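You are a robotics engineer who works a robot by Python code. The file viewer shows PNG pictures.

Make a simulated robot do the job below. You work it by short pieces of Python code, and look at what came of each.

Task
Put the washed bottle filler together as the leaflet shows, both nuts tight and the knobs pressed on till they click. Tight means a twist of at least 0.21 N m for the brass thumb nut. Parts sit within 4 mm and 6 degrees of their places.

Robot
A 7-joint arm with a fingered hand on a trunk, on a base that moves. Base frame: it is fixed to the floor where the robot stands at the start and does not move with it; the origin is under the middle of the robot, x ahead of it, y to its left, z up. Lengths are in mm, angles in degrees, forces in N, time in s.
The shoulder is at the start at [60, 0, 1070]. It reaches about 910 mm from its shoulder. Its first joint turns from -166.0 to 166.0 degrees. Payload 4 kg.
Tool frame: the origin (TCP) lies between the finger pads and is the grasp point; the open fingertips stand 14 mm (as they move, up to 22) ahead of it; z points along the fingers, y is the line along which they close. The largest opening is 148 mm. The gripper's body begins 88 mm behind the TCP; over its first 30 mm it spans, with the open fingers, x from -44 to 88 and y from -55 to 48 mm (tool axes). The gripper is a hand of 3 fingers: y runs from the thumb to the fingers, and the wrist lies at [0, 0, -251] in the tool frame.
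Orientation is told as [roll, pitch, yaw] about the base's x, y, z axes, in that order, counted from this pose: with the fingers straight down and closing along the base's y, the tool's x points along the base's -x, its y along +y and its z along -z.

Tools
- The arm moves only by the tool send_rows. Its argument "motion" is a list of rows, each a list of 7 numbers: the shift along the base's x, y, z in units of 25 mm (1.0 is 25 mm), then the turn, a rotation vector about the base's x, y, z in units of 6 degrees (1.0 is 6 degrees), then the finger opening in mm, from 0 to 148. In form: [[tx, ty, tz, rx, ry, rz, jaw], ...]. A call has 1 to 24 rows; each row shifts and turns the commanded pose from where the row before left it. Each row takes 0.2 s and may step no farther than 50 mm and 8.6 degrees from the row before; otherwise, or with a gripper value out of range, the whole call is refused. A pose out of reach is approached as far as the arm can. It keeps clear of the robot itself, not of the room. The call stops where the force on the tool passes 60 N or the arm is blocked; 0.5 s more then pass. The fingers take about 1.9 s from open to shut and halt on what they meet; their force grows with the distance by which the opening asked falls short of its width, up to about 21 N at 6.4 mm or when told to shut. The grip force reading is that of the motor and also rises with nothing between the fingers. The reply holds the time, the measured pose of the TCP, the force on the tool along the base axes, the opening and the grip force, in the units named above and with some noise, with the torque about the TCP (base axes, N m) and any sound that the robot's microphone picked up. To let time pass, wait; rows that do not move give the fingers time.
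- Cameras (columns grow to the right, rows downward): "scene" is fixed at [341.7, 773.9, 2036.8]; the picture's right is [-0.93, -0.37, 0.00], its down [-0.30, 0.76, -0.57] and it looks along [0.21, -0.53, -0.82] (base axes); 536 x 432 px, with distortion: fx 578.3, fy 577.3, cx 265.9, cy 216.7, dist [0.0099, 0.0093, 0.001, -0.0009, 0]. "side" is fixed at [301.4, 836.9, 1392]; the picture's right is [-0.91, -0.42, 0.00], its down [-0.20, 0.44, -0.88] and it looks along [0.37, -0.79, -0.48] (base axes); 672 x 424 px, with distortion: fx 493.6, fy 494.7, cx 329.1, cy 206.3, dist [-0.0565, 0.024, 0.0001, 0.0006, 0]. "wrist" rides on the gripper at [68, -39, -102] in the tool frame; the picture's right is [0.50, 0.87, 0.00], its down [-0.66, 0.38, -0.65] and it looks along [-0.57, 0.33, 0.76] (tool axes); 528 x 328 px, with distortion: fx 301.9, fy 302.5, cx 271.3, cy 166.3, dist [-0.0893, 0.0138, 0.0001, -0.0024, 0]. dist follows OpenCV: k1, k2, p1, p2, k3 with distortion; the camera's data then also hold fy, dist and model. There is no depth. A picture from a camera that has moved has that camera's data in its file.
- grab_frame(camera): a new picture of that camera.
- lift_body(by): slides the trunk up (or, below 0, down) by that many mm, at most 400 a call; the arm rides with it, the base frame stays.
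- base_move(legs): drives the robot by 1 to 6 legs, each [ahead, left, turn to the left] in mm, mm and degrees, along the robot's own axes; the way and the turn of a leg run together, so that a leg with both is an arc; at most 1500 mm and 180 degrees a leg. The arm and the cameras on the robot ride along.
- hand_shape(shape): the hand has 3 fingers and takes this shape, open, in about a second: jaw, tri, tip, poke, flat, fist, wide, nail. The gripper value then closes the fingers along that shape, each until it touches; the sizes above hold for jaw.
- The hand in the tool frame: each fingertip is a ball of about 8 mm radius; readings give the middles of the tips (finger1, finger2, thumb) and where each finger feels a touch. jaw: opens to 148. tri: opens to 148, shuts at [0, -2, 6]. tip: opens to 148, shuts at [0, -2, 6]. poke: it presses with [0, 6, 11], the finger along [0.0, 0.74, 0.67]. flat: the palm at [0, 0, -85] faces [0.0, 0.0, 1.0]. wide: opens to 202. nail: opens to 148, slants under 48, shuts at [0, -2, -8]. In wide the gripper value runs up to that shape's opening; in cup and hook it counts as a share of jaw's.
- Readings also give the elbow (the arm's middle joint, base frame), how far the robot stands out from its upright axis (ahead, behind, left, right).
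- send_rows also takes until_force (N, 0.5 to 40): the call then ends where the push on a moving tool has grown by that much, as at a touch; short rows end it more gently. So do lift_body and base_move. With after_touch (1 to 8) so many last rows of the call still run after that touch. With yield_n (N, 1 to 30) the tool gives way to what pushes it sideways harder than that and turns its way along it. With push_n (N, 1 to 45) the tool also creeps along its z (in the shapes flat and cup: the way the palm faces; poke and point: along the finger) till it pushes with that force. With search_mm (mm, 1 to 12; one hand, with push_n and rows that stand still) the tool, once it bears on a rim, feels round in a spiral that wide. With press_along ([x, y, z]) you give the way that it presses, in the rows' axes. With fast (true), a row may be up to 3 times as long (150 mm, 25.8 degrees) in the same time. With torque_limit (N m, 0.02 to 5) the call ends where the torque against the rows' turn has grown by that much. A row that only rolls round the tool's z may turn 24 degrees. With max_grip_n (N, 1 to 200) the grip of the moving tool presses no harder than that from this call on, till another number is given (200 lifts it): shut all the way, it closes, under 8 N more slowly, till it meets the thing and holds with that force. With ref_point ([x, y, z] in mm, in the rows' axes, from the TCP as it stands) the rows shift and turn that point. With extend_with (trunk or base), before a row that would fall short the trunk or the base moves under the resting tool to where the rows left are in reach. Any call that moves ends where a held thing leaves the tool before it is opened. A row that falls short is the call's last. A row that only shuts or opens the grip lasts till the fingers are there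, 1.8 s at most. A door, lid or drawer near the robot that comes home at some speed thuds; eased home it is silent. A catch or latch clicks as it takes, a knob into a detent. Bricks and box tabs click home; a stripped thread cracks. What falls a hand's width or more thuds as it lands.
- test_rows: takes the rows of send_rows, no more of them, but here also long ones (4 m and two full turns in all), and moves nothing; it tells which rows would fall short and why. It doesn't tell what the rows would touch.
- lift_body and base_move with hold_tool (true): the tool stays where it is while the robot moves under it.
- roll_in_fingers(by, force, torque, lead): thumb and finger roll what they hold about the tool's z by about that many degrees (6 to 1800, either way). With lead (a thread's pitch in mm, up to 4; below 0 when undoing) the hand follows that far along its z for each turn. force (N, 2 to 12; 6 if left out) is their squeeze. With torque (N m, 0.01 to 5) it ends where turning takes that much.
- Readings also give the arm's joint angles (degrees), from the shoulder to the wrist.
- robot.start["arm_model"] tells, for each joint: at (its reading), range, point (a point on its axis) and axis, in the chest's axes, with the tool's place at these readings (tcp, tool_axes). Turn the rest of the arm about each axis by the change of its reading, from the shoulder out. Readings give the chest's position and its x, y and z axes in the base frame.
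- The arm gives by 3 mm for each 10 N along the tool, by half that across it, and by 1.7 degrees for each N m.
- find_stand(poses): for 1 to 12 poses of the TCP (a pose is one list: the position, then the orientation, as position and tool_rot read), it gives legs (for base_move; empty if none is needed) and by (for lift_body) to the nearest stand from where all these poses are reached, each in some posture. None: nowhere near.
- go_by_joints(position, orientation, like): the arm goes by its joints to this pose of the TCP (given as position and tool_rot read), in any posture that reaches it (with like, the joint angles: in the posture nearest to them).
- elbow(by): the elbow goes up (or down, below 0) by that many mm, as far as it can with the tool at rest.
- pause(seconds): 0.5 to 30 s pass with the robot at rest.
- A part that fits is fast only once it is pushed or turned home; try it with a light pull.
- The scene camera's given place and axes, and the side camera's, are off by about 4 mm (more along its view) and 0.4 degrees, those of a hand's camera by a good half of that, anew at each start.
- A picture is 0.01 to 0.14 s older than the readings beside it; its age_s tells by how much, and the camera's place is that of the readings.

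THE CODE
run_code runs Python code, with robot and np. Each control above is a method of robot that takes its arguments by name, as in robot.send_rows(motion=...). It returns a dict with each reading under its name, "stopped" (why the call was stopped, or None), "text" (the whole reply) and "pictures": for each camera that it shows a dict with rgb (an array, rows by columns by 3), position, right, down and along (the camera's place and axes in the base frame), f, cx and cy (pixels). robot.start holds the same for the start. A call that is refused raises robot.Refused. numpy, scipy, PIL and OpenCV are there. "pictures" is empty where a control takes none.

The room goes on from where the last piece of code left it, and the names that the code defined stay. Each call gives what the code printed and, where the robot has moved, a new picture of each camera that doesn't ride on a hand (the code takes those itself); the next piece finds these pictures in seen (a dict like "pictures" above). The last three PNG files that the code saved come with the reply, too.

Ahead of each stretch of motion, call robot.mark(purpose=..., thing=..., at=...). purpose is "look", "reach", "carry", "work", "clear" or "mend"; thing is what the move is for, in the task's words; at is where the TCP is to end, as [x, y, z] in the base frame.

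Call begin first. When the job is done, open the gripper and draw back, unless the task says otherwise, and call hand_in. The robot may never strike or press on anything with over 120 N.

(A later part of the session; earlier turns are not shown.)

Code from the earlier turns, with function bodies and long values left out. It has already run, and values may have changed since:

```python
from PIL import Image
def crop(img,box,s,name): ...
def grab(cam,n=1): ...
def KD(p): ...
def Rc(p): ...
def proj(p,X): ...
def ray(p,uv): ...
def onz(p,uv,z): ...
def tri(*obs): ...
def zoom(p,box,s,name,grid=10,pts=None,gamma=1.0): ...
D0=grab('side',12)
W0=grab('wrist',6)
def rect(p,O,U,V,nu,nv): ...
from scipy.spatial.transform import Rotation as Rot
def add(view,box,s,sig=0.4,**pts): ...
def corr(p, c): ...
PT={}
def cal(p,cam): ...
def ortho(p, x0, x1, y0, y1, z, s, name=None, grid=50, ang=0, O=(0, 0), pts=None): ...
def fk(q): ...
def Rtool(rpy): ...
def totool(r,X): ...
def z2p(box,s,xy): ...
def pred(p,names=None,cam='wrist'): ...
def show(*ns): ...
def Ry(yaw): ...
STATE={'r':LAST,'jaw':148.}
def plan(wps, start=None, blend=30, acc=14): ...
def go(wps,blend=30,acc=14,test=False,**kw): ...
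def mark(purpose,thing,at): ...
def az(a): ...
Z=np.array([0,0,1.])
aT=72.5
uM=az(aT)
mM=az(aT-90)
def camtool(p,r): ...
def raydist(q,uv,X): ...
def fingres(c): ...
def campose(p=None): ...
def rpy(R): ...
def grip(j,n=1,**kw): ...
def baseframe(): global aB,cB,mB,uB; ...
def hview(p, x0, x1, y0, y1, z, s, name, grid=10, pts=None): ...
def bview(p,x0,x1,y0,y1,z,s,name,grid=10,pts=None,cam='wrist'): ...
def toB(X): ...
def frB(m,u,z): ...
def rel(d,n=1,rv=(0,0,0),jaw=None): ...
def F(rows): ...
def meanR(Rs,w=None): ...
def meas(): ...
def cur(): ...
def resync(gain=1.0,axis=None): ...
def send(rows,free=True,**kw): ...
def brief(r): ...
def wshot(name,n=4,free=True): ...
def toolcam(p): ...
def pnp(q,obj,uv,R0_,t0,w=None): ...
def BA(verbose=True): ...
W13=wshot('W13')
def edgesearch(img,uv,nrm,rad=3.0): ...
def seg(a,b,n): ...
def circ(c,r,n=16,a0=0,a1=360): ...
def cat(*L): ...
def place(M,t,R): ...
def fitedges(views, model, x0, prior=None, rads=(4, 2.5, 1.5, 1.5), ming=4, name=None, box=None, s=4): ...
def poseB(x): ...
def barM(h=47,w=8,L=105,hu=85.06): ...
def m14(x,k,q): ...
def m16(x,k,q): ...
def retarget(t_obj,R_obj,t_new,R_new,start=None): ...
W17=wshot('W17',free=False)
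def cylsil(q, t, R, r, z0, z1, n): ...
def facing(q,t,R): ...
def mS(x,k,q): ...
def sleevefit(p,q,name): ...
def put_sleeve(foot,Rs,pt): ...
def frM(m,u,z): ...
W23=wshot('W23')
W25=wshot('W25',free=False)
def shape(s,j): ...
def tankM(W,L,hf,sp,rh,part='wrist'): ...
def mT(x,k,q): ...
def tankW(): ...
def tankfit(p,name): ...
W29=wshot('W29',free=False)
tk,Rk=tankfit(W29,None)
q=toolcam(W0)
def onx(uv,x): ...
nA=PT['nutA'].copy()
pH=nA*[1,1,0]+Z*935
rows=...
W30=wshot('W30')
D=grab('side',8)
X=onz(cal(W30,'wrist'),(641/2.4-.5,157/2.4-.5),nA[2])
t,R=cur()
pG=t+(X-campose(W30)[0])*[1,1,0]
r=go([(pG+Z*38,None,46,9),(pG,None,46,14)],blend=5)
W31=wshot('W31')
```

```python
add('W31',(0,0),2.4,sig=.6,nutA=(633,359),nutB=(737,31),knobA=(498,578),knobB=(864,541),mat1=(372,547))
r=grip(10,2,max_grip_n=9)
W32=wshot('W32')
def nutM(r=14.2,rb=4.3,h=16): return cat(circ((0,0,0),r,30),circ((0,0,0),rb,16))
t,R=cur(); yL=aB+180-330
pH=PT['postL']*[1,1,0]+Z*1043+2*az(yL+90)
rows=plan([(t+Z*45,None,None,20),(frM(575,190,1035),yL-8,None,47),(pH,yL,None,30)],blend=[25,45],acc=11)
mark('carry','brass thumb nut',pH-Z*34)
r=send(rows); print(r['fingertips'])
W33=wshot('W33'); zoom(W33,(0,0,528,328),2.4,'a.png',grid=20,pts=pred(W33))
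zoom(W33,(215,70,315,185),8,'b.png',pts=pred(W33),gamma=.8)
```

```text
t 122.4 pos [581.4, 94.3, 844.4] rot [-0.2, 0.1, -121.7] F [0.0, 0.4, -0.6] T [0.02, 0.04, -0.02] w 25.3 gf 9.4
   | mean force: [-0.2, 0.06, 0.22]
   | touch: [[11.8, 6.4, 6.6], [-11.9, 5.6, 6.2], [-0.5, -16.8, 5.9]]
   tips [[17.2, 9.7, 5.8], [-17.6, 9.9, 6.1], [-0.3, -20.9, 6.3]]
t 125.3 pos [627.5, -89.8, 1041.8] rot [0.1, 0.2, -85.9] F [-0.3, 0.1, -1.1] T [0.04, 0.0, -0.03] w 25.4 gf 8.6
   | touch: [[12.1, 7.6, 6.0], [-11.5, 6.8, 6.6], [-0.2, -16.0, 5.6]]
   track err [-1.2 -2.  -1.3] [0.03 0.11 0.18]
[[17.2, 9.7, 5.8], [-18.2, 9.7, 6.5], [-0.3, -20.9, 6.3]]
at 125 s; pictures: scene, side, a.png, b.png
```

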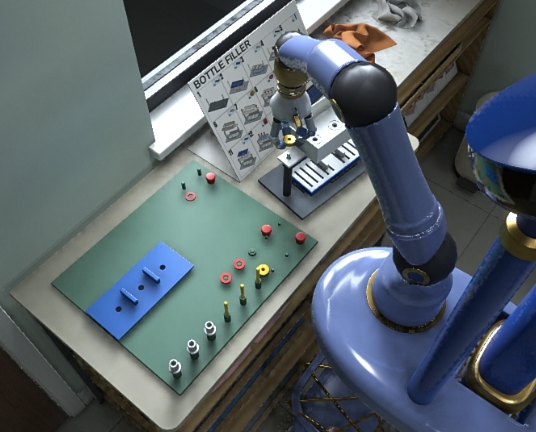

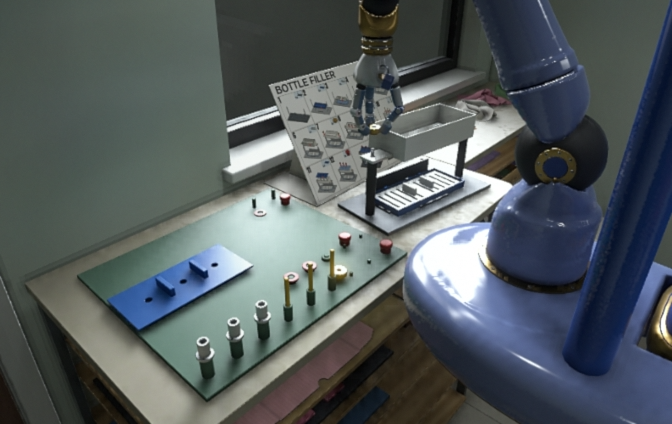

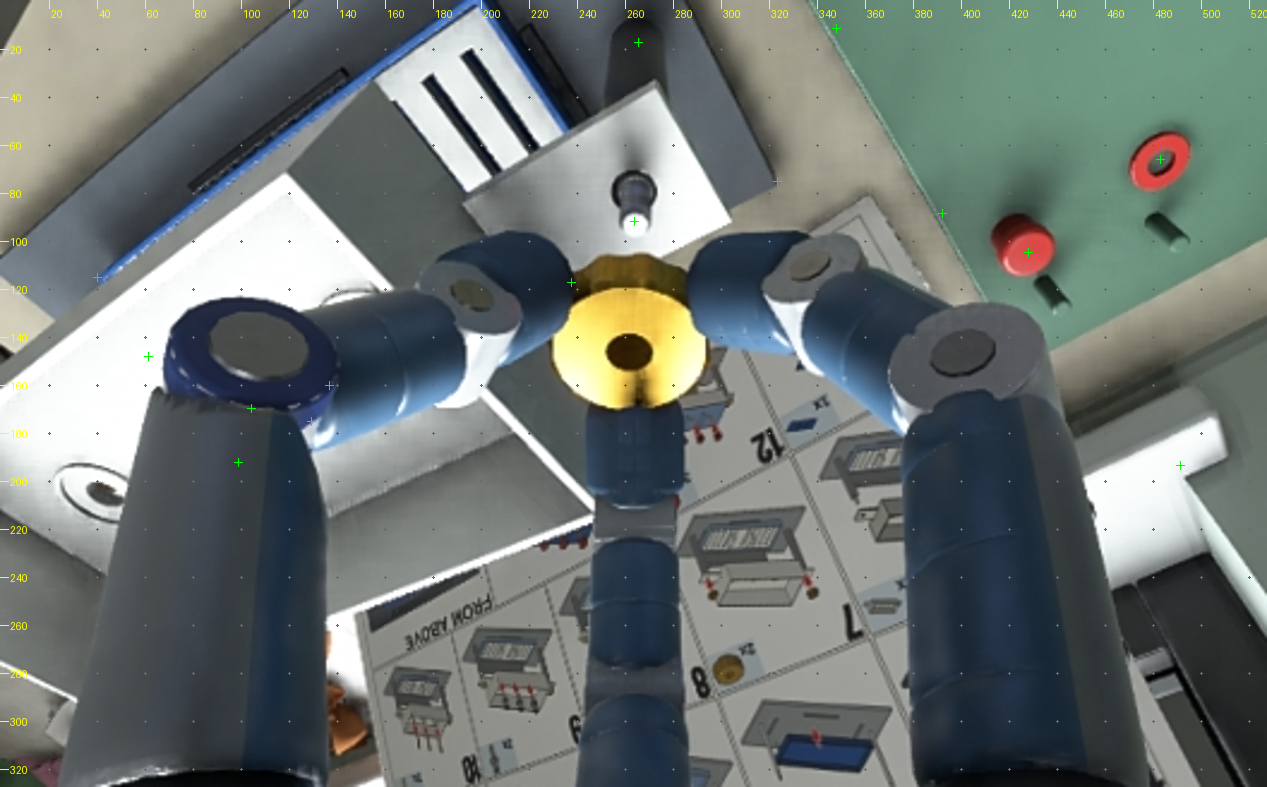

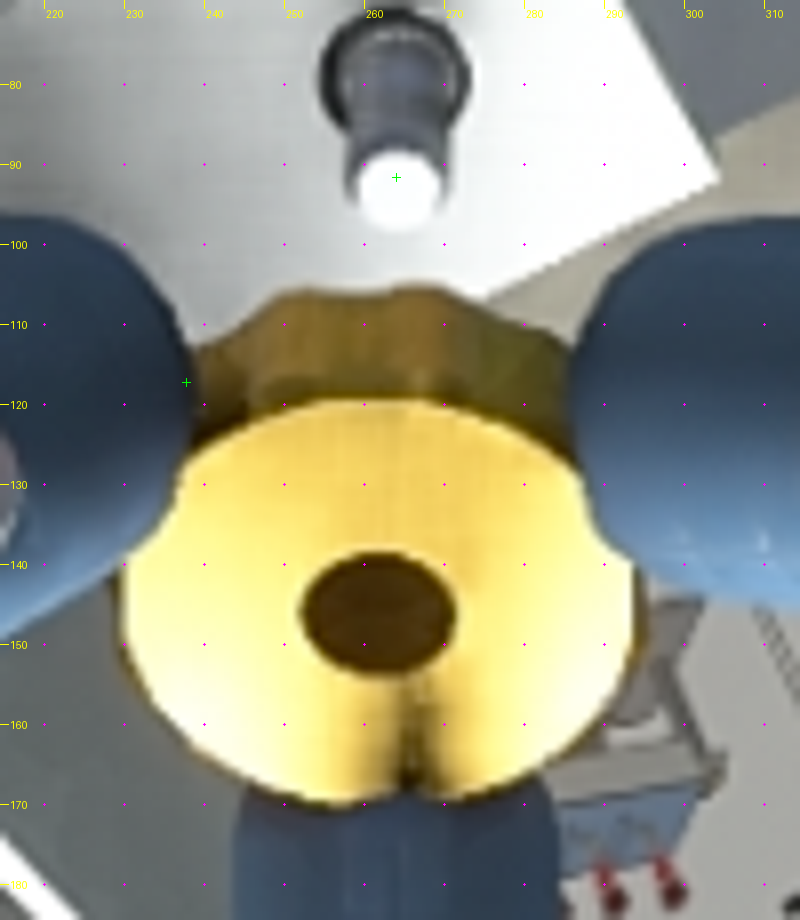

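```python
def nutM(q,t,R,r,rb):
    a=facing(q,t,R)
    return place(cat(circ((0,0,0),r,10,a-40,a+40),circ((0,0,0),r,8,a+95,a+150),circ((0,0,0),r,8,a-150,a-95),circ((0,0,0),rb,18)),t,R)
xn=fitedges([cal(W31,'wrist')],lambda x,k,q:nutM(q,np.array(x[:3]),np.eye(3),x[3],x[4]),[*onz(cal(W31,'wrist'),(633/2.4-.5,359/2.4-.5),nA[2]),14,4.2],prior=[3,3,.2,1,1],rads=(2.5,1.5,1.2))
print('on mat: top-tcp',xn[:3]-campose(W31)[0])
def nutfit(p,name):
    t0=campose(p)[0]; q=cal(p,'wrist')
    x=fitedges([q],lambda x,k,q:nutM(q,np.array(x[:3]),Rot.from_rotvec(np.radians([x[3],x[4],0])).as_matrix(),xn[3],xn[4]),[*(t0+[0,0,-1.3]),0,0],prior=[3,3,1,4,4],rads=(5,3,1.5,1.2),name=name)
    print('top-tcp',(x[:3]-t0).round(2)); return x[:3],Rot.from_rotvec(np.radians([x[3],x[4],0])).as_matrix()
nt,Rn_=nutfit(W33,'a.png')
q=cal(W33,'wrist'); pt=onz(q,z2p((215,70),8,(399,193)),991.8); ph=onz(q,z2p((215,70),8,(395,80)),973.3); print(pt,ph,PT['postL'],nt-16*Rn_[:,2])
```

```text
fit [580.69  92.62 844.1   14.12   4.34] sd [0.05 0.16 0.2  0.05 0.05] n 44 med 0.12 out 0
on mat: top-tcp [-0.03905632 -1.87697602 -1.7059804 ]
fit [ 627.79  -89.54 1041.06    0.48    0.26] sd [0.21 0.34 0.51 0.64 0.59] n 44 med 0.1 out 0
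top-tcp [-0.57 -0.15 -0.93]
[628.11332433 -88.90627604 991.8       ] [627.67067484 -89.12425992 973.3       ] [627.28305396 -87.99938854 991.79437454] [ 627.72035817  -89.40671022 1025.05992173]
at 125 s; pictures: a.png
```

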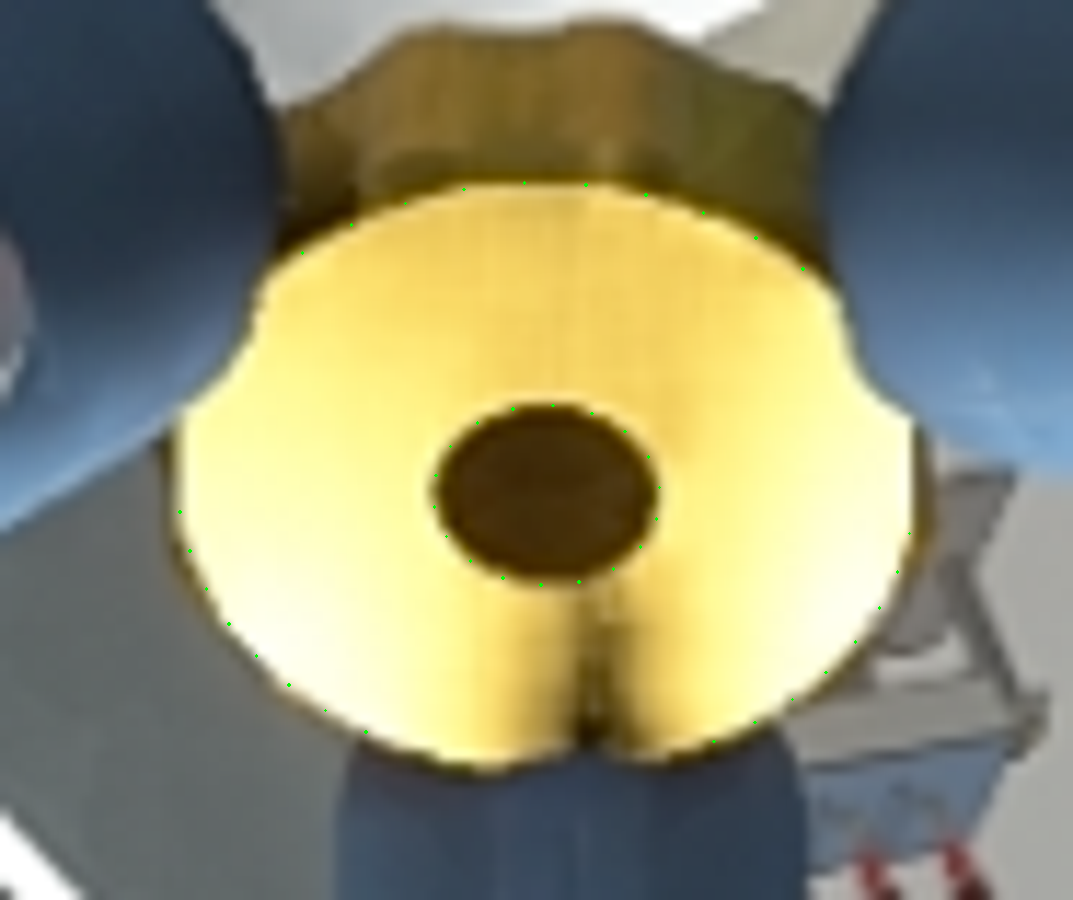

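```python
t,R=cur(); q_=t+np.array([.35,.45,0])
r=go([(q_-Z*27,None,None,12)])
r=send(rel(-14*Z,7),until_force=2.5)
W34=wshot('W34',free=False); nt,Rn_=nutfit(W34,None); zoom(W34,(190,60,340,200),6,'a.png',gamma=.8)
D=grab('side',8); zoom(D,(345,110,410,175),12,'b.png',pts=proj(cal(D,'side'),[frB(0,160,z) for z in (973.3,991.8)]))
print(r['text'])
```

```text
t 126.2 pos [627.7, -88.5, 1015.6] rot [0.1, 0.1, -86.0] F [-0.5, -0.1, -1.0] T [-0.01, 0.02, 0.01] w 25.4 gf 8.8
   | touch: [[11.5, 7.7, 6.1], [-12.3, 6.7, 6.2], [0.1, -17.1, 6.4]]
   track err [-0.7 -1.2 -0. ] [0.04 0.04 0.01]
t 128.0 pos [628.8, -86.9, 1006.1] rot [0.1, 0.1, -86.0] F [-1.6, -1.2, -1.2] T [-0.01, 0.01, 0.0] w 25.4 gf 9.2
   | touch: [[12.1, 6.8, 6.0], [-12.8, 6.3, 5.9], [0.8, -15.9, 6.4]]
   | stopped in row 6: the force on the tool changed by as much as was asked; the commanded pose now lies on the row's line, as far along as the tool got
fit [ 628.1   -88.25 1004.96   -0.21    0.89] sd [0.21 0.34 0.51 0.63 0.59] n 44 med 0.1 out 0
top-tcp [-0.64 -0.44 -1.19]
t: 128.0
position: [628.8, -86.9, 1006.1]
tool_rot: [0.1, 0.1, -86.0]
ft_force: [-1.6, -1.2, -1.2]
torque: [-0.01, 0.01, 0.0]
grip_width: 25.4
grasp_force: 9.2
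shape: tip
fingertips: [[16.5, 10.4, 6.2], [-16.8, 8.5, 6.1], [-0.3, -20.9, 6.3]]
touch: [[12.1, 6.8, 6.0], [-12.8, 6.3, 5.9], [0.8, -15.9, 6.4]]
joint angles: [-12.4, 28.5, -40.6, 107.1, 22.9, 52.8, -59.4]
elbow: [460.1, 135.2, 1425.9]
joints allow a turn about the tool's z of: [260.0, -180.0]
trunk travel left (down, up): [-578.0, 12.0]
robot x, y, heading: [219.2, 184.6, -16.5]
stands out: [527.0, 335.0, 316.0, 310.0]
chest position: [219.5, 187.2, 1142.9]
chest axes: [[0.9594, -0.2819, -0.0001], [0.2819, 0.9594, 0.0001], [0.0, -0.0001, 1.0]]
stopped in row 6: the force on the tool changed by as much as was asked; the commanded pose now lies on the row's line, as far along as the tool got
at 128 s; pictures: scene, side, a.png, b.png
```

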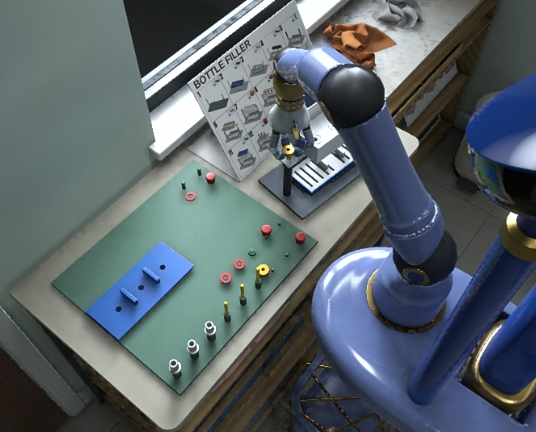

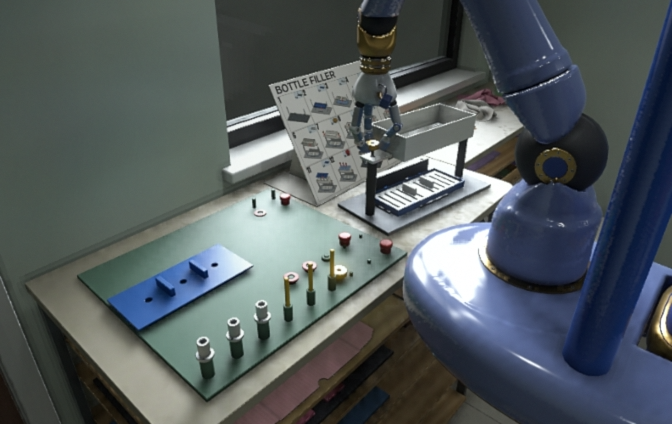

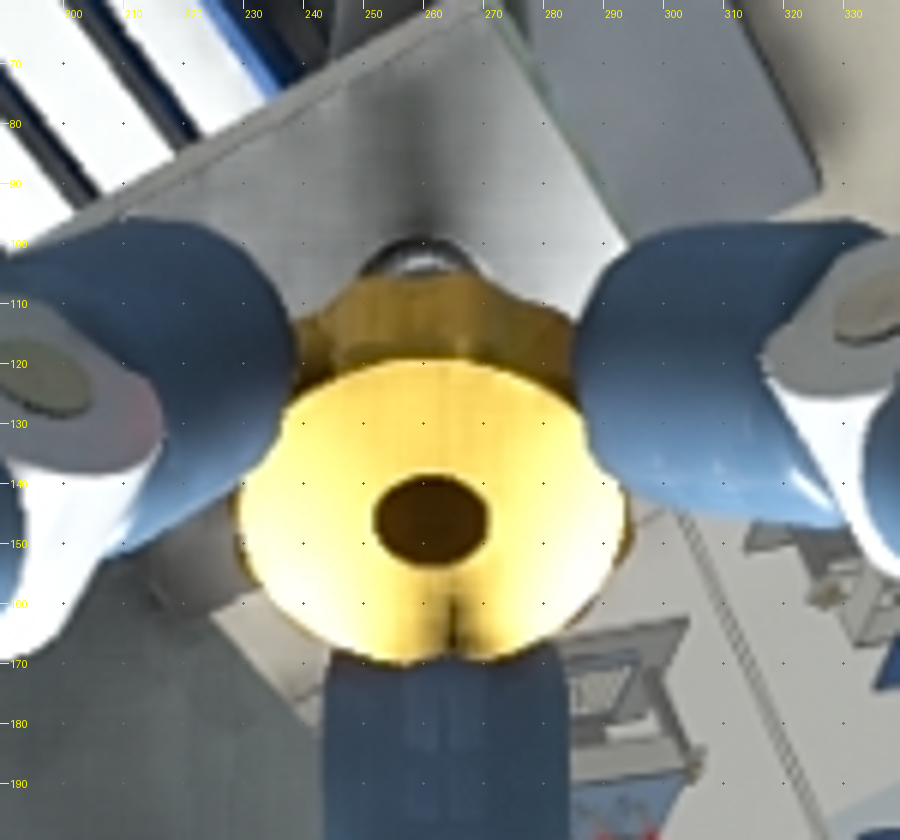

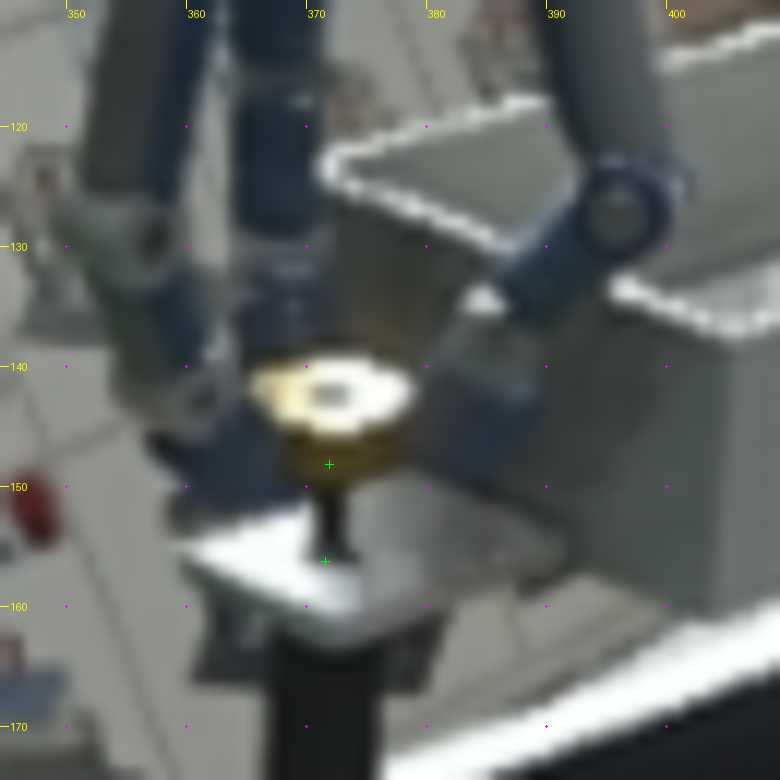

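```python
mark('work','brass thumb nut',PT['postL']*[1,1,0]+Z*991)
def roll(**kw):
    r=robot.roll_in_fingers(**kw); STATE['r']=r; STATE['jaw']=r['grip_width']; brief(r); print(r['fingertips'],r['joint angles']); resync(1); return r
r=roll(by=180,force=6,torque=0.15,lead=2.0)
W35=wshot('W35',free=False); nt,Rn_=nutfit(W35,None); zoom(W35,(0,0,528,328),2.4,'a.png')
```

```text
t 137.4 pos [641.4, -85.5, 1007.8] rot [0.1, 0.1, 94.0] F [4.0, 7.8, 1.0] T [-0.14, 0.09, -0.05] w 33.9 gf 0.0
   | mean force: [2.9, 5.23, 0.72]
   | touch: [[42.9, 23.7, -13.4], -, -]
   | heard: thud
   | fingers rolled: 180.0
   | strokes: 2
[[19.3, 10.8, 4.7], [-22.0, 11.6, 5.9], [-0.1, -24.7, 5.8]] [-25.0, 38.0, -59.4, 104.7, 37.7, 59.7, 110.3]
fit [ 643.54  -86.19 1007.07    2.46    2.19] sd [0.39 0.55 0.94 2.11 1.24] n 20 med 0.5 out 5
top-tcp [ 1.77 -0.32 -1.14]
at 138 s; pictures: scene, side, a.png
```

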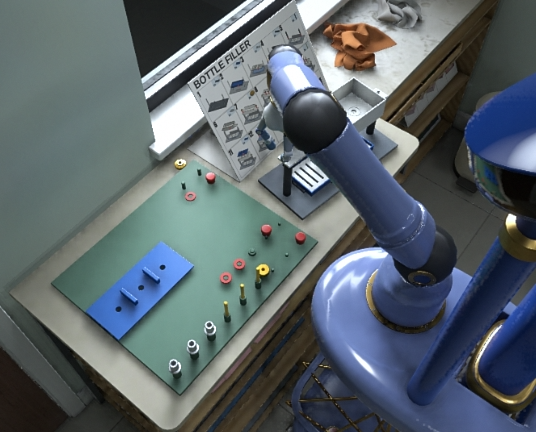

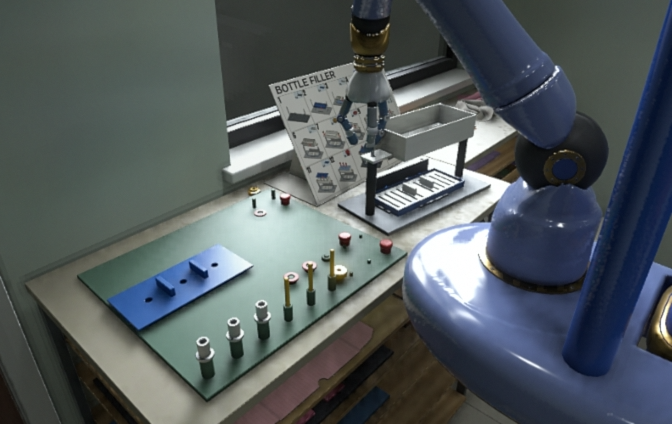

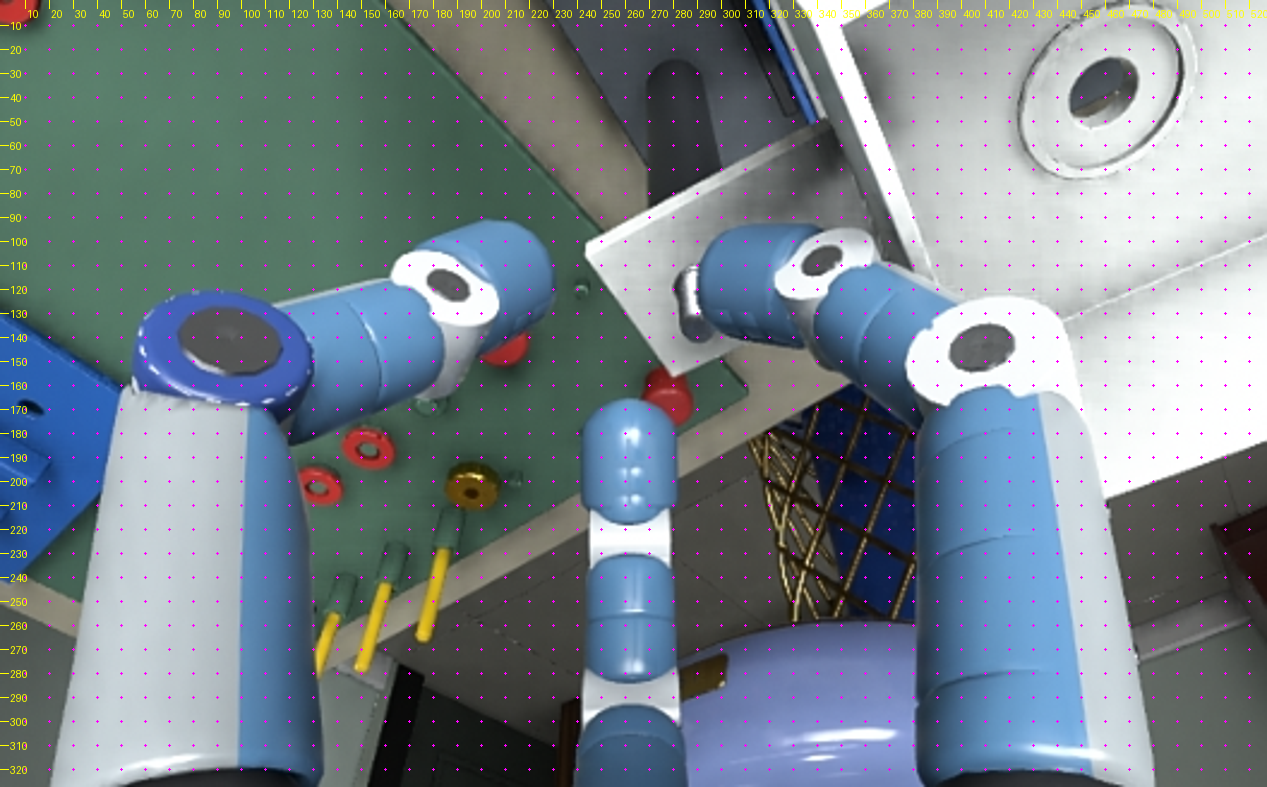

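```python
S=grab('scene',10); D=grab('side',10)
zoom(S,(140,125,240,205),11,'a.png'); zoom(D,(215,150,315,225),11,'b.png')
a=zoom(S,(230,60,420,240),3.4,None,grid=0); b=zoom(D,(330,80,510,250),3.6,None,grid=0)
im=Image.new('RGB',(a.width+b.width,a.height)); im.paste(a,(0,0)); im.paste(b,(a.width,0)); im.save('c.png')
print(STATE['r']['text'])
```

```text
t: 137.4
position: [641.4, -85.5, 1007.8]
tool_rot: [0.1, 0.1, 94.0]
ft_force: [4.0, 7.8, 1.0]
mean force: [2.9, 5.23, 0.72]
torque: [-0.14, 0.09, -0.05]
grip_width: 33.9
grasp_force: 0.0
shape: tip
fingertips: [[19.3, 10.8, 4.7], [-22.0, 11.6, 5.9], [-0.1, -24.7, 5.8]]
touch: [[42.9, 23.7, -13.4], -, -]
joint angles: [-25.0, 38.0, -59.4, 104.7, 37.7, 59.7, 110.3]
elbow: [499.6, 173.4, 1399.3]
trunk travel left (down, up): [-578.0, 12.0]
robot x, y, heading: [219.3, 184.7, -16.5]
stands out: [569.0, 335.0, 318.0, 310.0]
chest position: [219.5, 188.1, 1143.7]
chest axes: [[0.9595, -0.2816, -0.0002], [0.2816, 0.9595, -0.0011], [0.0005, 0.001, 1.0]]
heard: thud
fingers rolled: 180.0
strokes: 2
at 138 s; pictures: a.png, b.png, c.png
```

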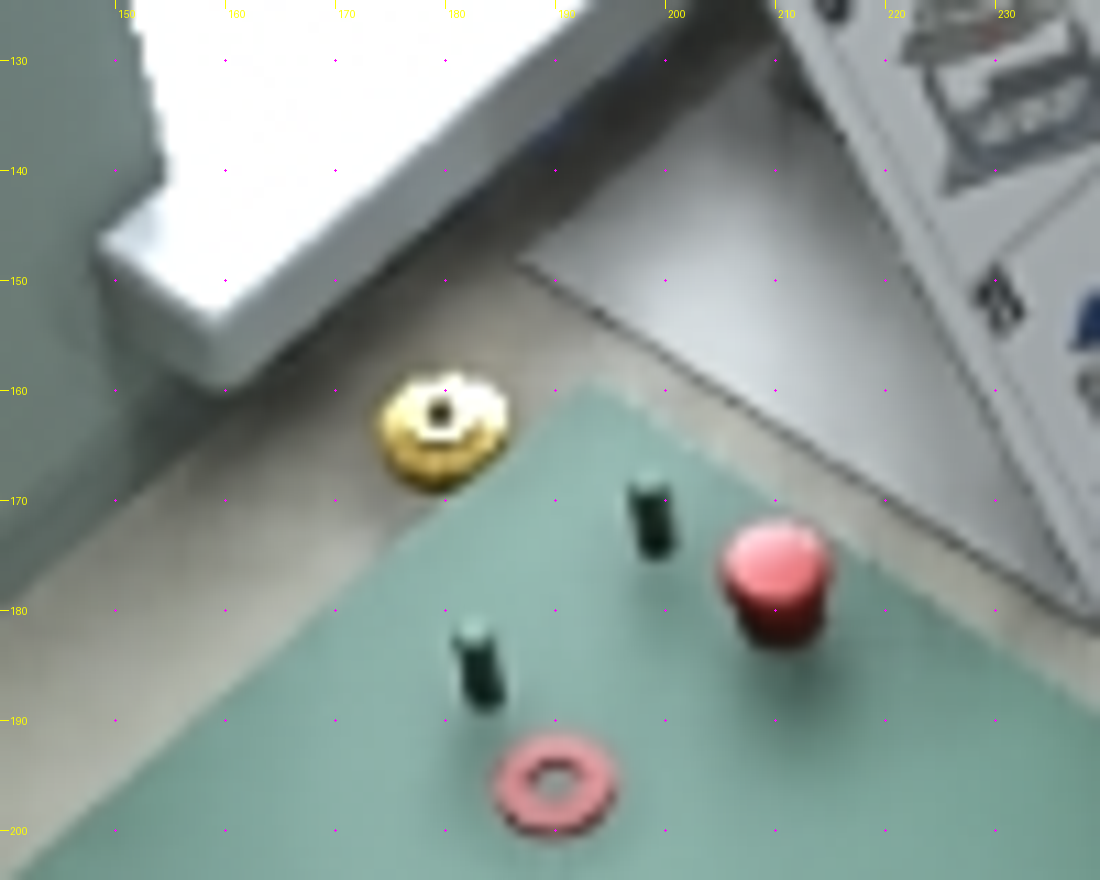

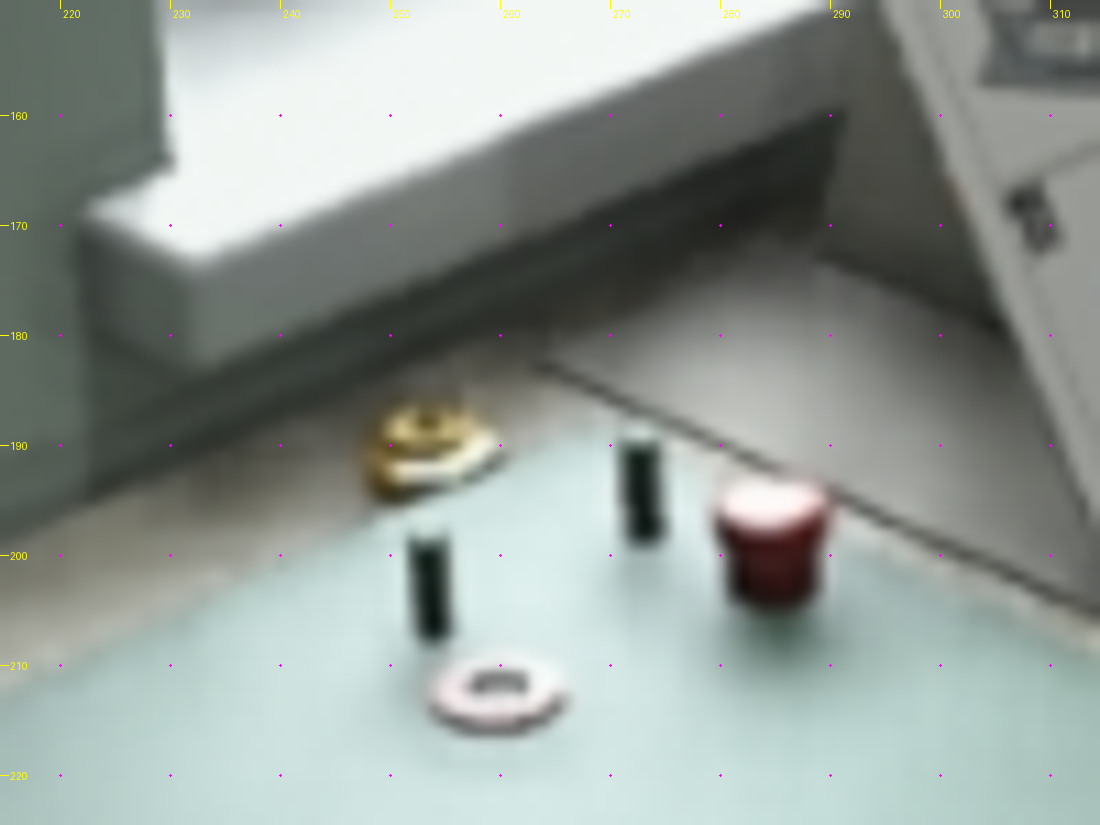

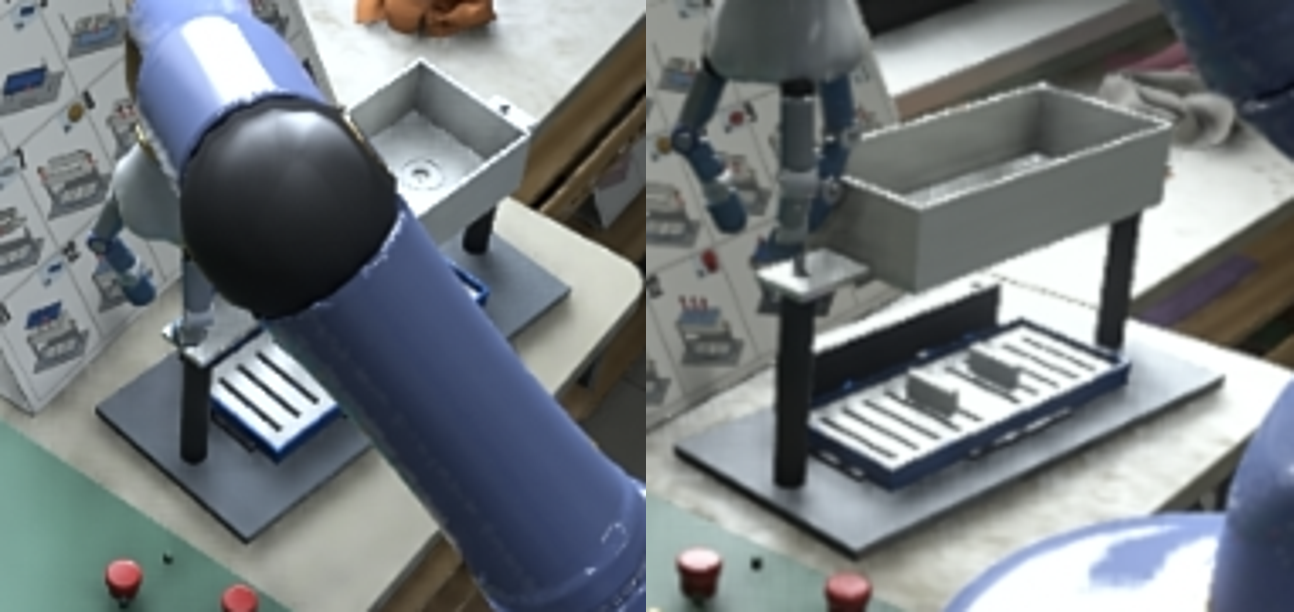

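```python
X,e=tri((cal(S,'scene'),z2p((140,125),11,(440,412))),(cal(D,'side'),z2p((215,150),11,(430,421)))); print(X,e,X@mM,X@uM); nF=X
for nm,a,b in (('sill top corner',(213,318),(200,259)),('sill bottom corner',(222,392),(203,368)),('sill back',(100,243),(85,213)),('mat far right',(595,378),(600,418)),('foot corner',(515,260),(535,362)),('pegA',(648,478),(640,435)),('pegB',(472,630),(428,530))):
    X,e=tri((cal(S,'scene'),z2p((140,125),11,a)),(cal(D,'side'),z2p((215,150),11,b))); print(nm,round(X@mM),round(X@uM),round(X[2]),np.round(e,1).tolist())
tiles=[]
for p,c in ((W29,(815,735)),(W33,(728,668)),(W17,(842,686)),(W17,(1207,562)),(W13,(415,750)),(W13,(545,766)),(W25,(1107,462)),(W23,(1220,318))):
    u,v=int(c[0]/2.4),int(c[1]/2.4); tiles.append(zoom(p,(u-18,v-18,u+18,v+18),8.5,None,grid=0,gamma=.7).rotate(180))
im=Image.new('RGB',(306*4,306*2))
for i,t_ in enumerate(tiles): im.paste(t_,(306*(i%4),306*(i//4)))
im.save('a.png')
a=zoom(D0,(325,245,375,290),12,None,gamma=.8); b=zoom(W0,(305,215,355,260),12,None,gamma=.6)
im=Image.new('RGB',(1200,540)); im.paste(a,(0,0)); im.paste(b,(600,0)); im.save('b.png')
```

```text
[928.40059114 -75.95394127 838.73352632] [array([ 0.13, -0.02]), array([-0.14,  0.01])] 908.2711714855187 206.73688075249464
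sill top corner 942 241 880 [[0.3, -0.1], [-0.4, 0.0]]
sill bottom corner 943 243 854 [[0.4, -0.1], [-0.4, 0.0]]
sill back 981 242 880 [[-0.1, 0.0], [0.1, -0.0]]
mat far right 891 171 832 [[0.0, -0.0], [-0.0, 0.0]]
foot corner 940 150 822 [[0.2, -0.0], [-0.2, 0.0]]
pegA 845 198 854 [[0.0, -0.0], [-0.0, 0.0]]
pegB 846 258 854 [[0.1, -0.0], [-0.1, 0.0]]
at 138 s; pictures: a.png, b.png
```

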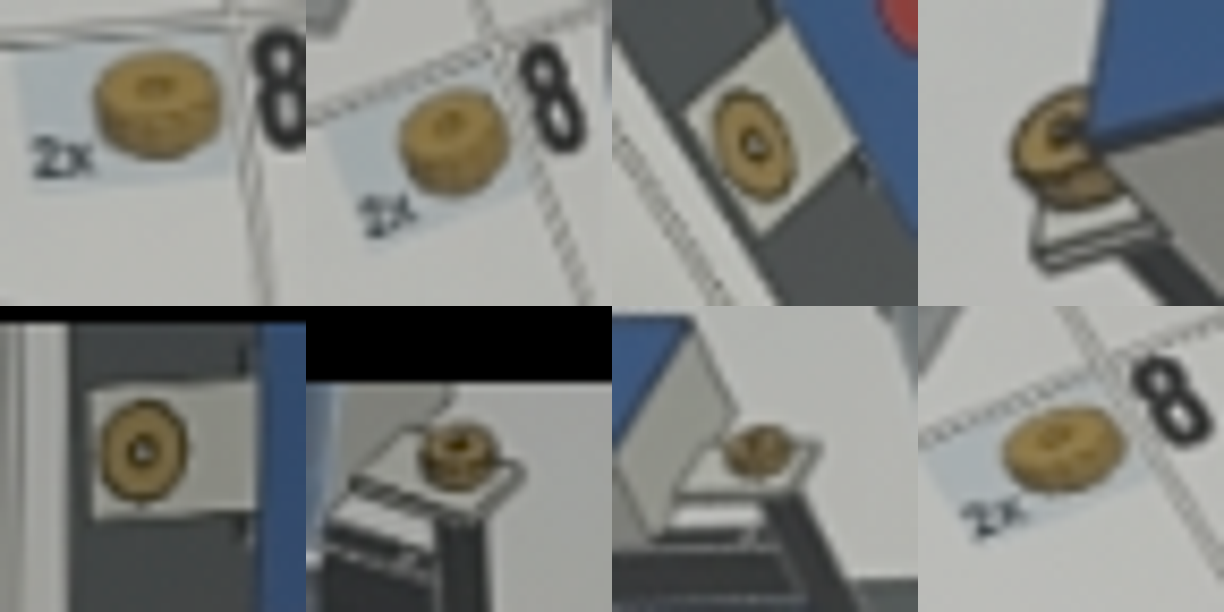

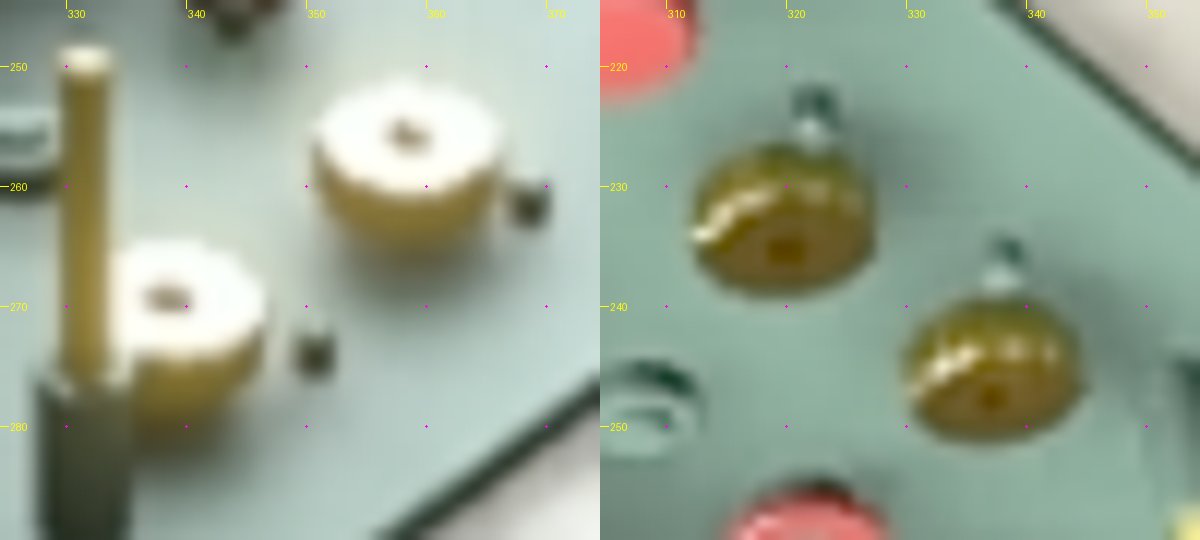

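```python
import inspect
sc=grab('scene',4); sd=grab('side',4); wr=grab('wrist',4)
zoom(sc,(0,0,536,432),2.2,'a.png',grid=0); zoom(sd,(0,0,672,424),2,'b.png',grid=0); zoom(wr,(0,0,528,328),2,'c.png',grid=0)
print(STATE['r']['text']); print(cur()[0],rpy(cur()[1]))
```

```text
t: 137.4
position: [641.4, -85.5, 1007.8]
tool_rot: [0.1, 0.1, 94.0]
ft_force: [4.0, 7.8, 1.0]
mean force: [2.9, 5.23, 0.72]
torque: [-0.14, 0.09, -0.05]
grip_width: 33.9
grasp_force: 0.0
shape: tip
fingertips: [[19.3, 10.8, 4.7], [-22.0, 11.6, 5.9], [-0.1, -24.7, 5.8]]
touch: [[42.9, 23.7, -13.4], -, -]
joint angles: [-25.0, 38.0, -59.4, 104.7, 37.7, 59.7, 110.3]
elbow: [499.6, 173.4, 1399.3]
trunk travel left (down, up): [-578.0, 12.0]
robot x, y, heading: [219.3, 184.7, -16.5]
stands out: [569.0, 335.0, 318.0, 310.0]
chest position: [219.5, 188.1, 1143.7]
chest axes: [[0.9595, -0.2816, -0.0002], [0.2816, 0.9595, -0.0011], [0.0005, 0.001, 1.0]]
heard: thud
fingers rolled: 180.0
strokes: 2
[ 641.76678542  -85.91582416 1008.21687439] [ 0.10635976  0.0683939  93.96907411]
at 138 s; pictures: a.png, b.png, c.png
```

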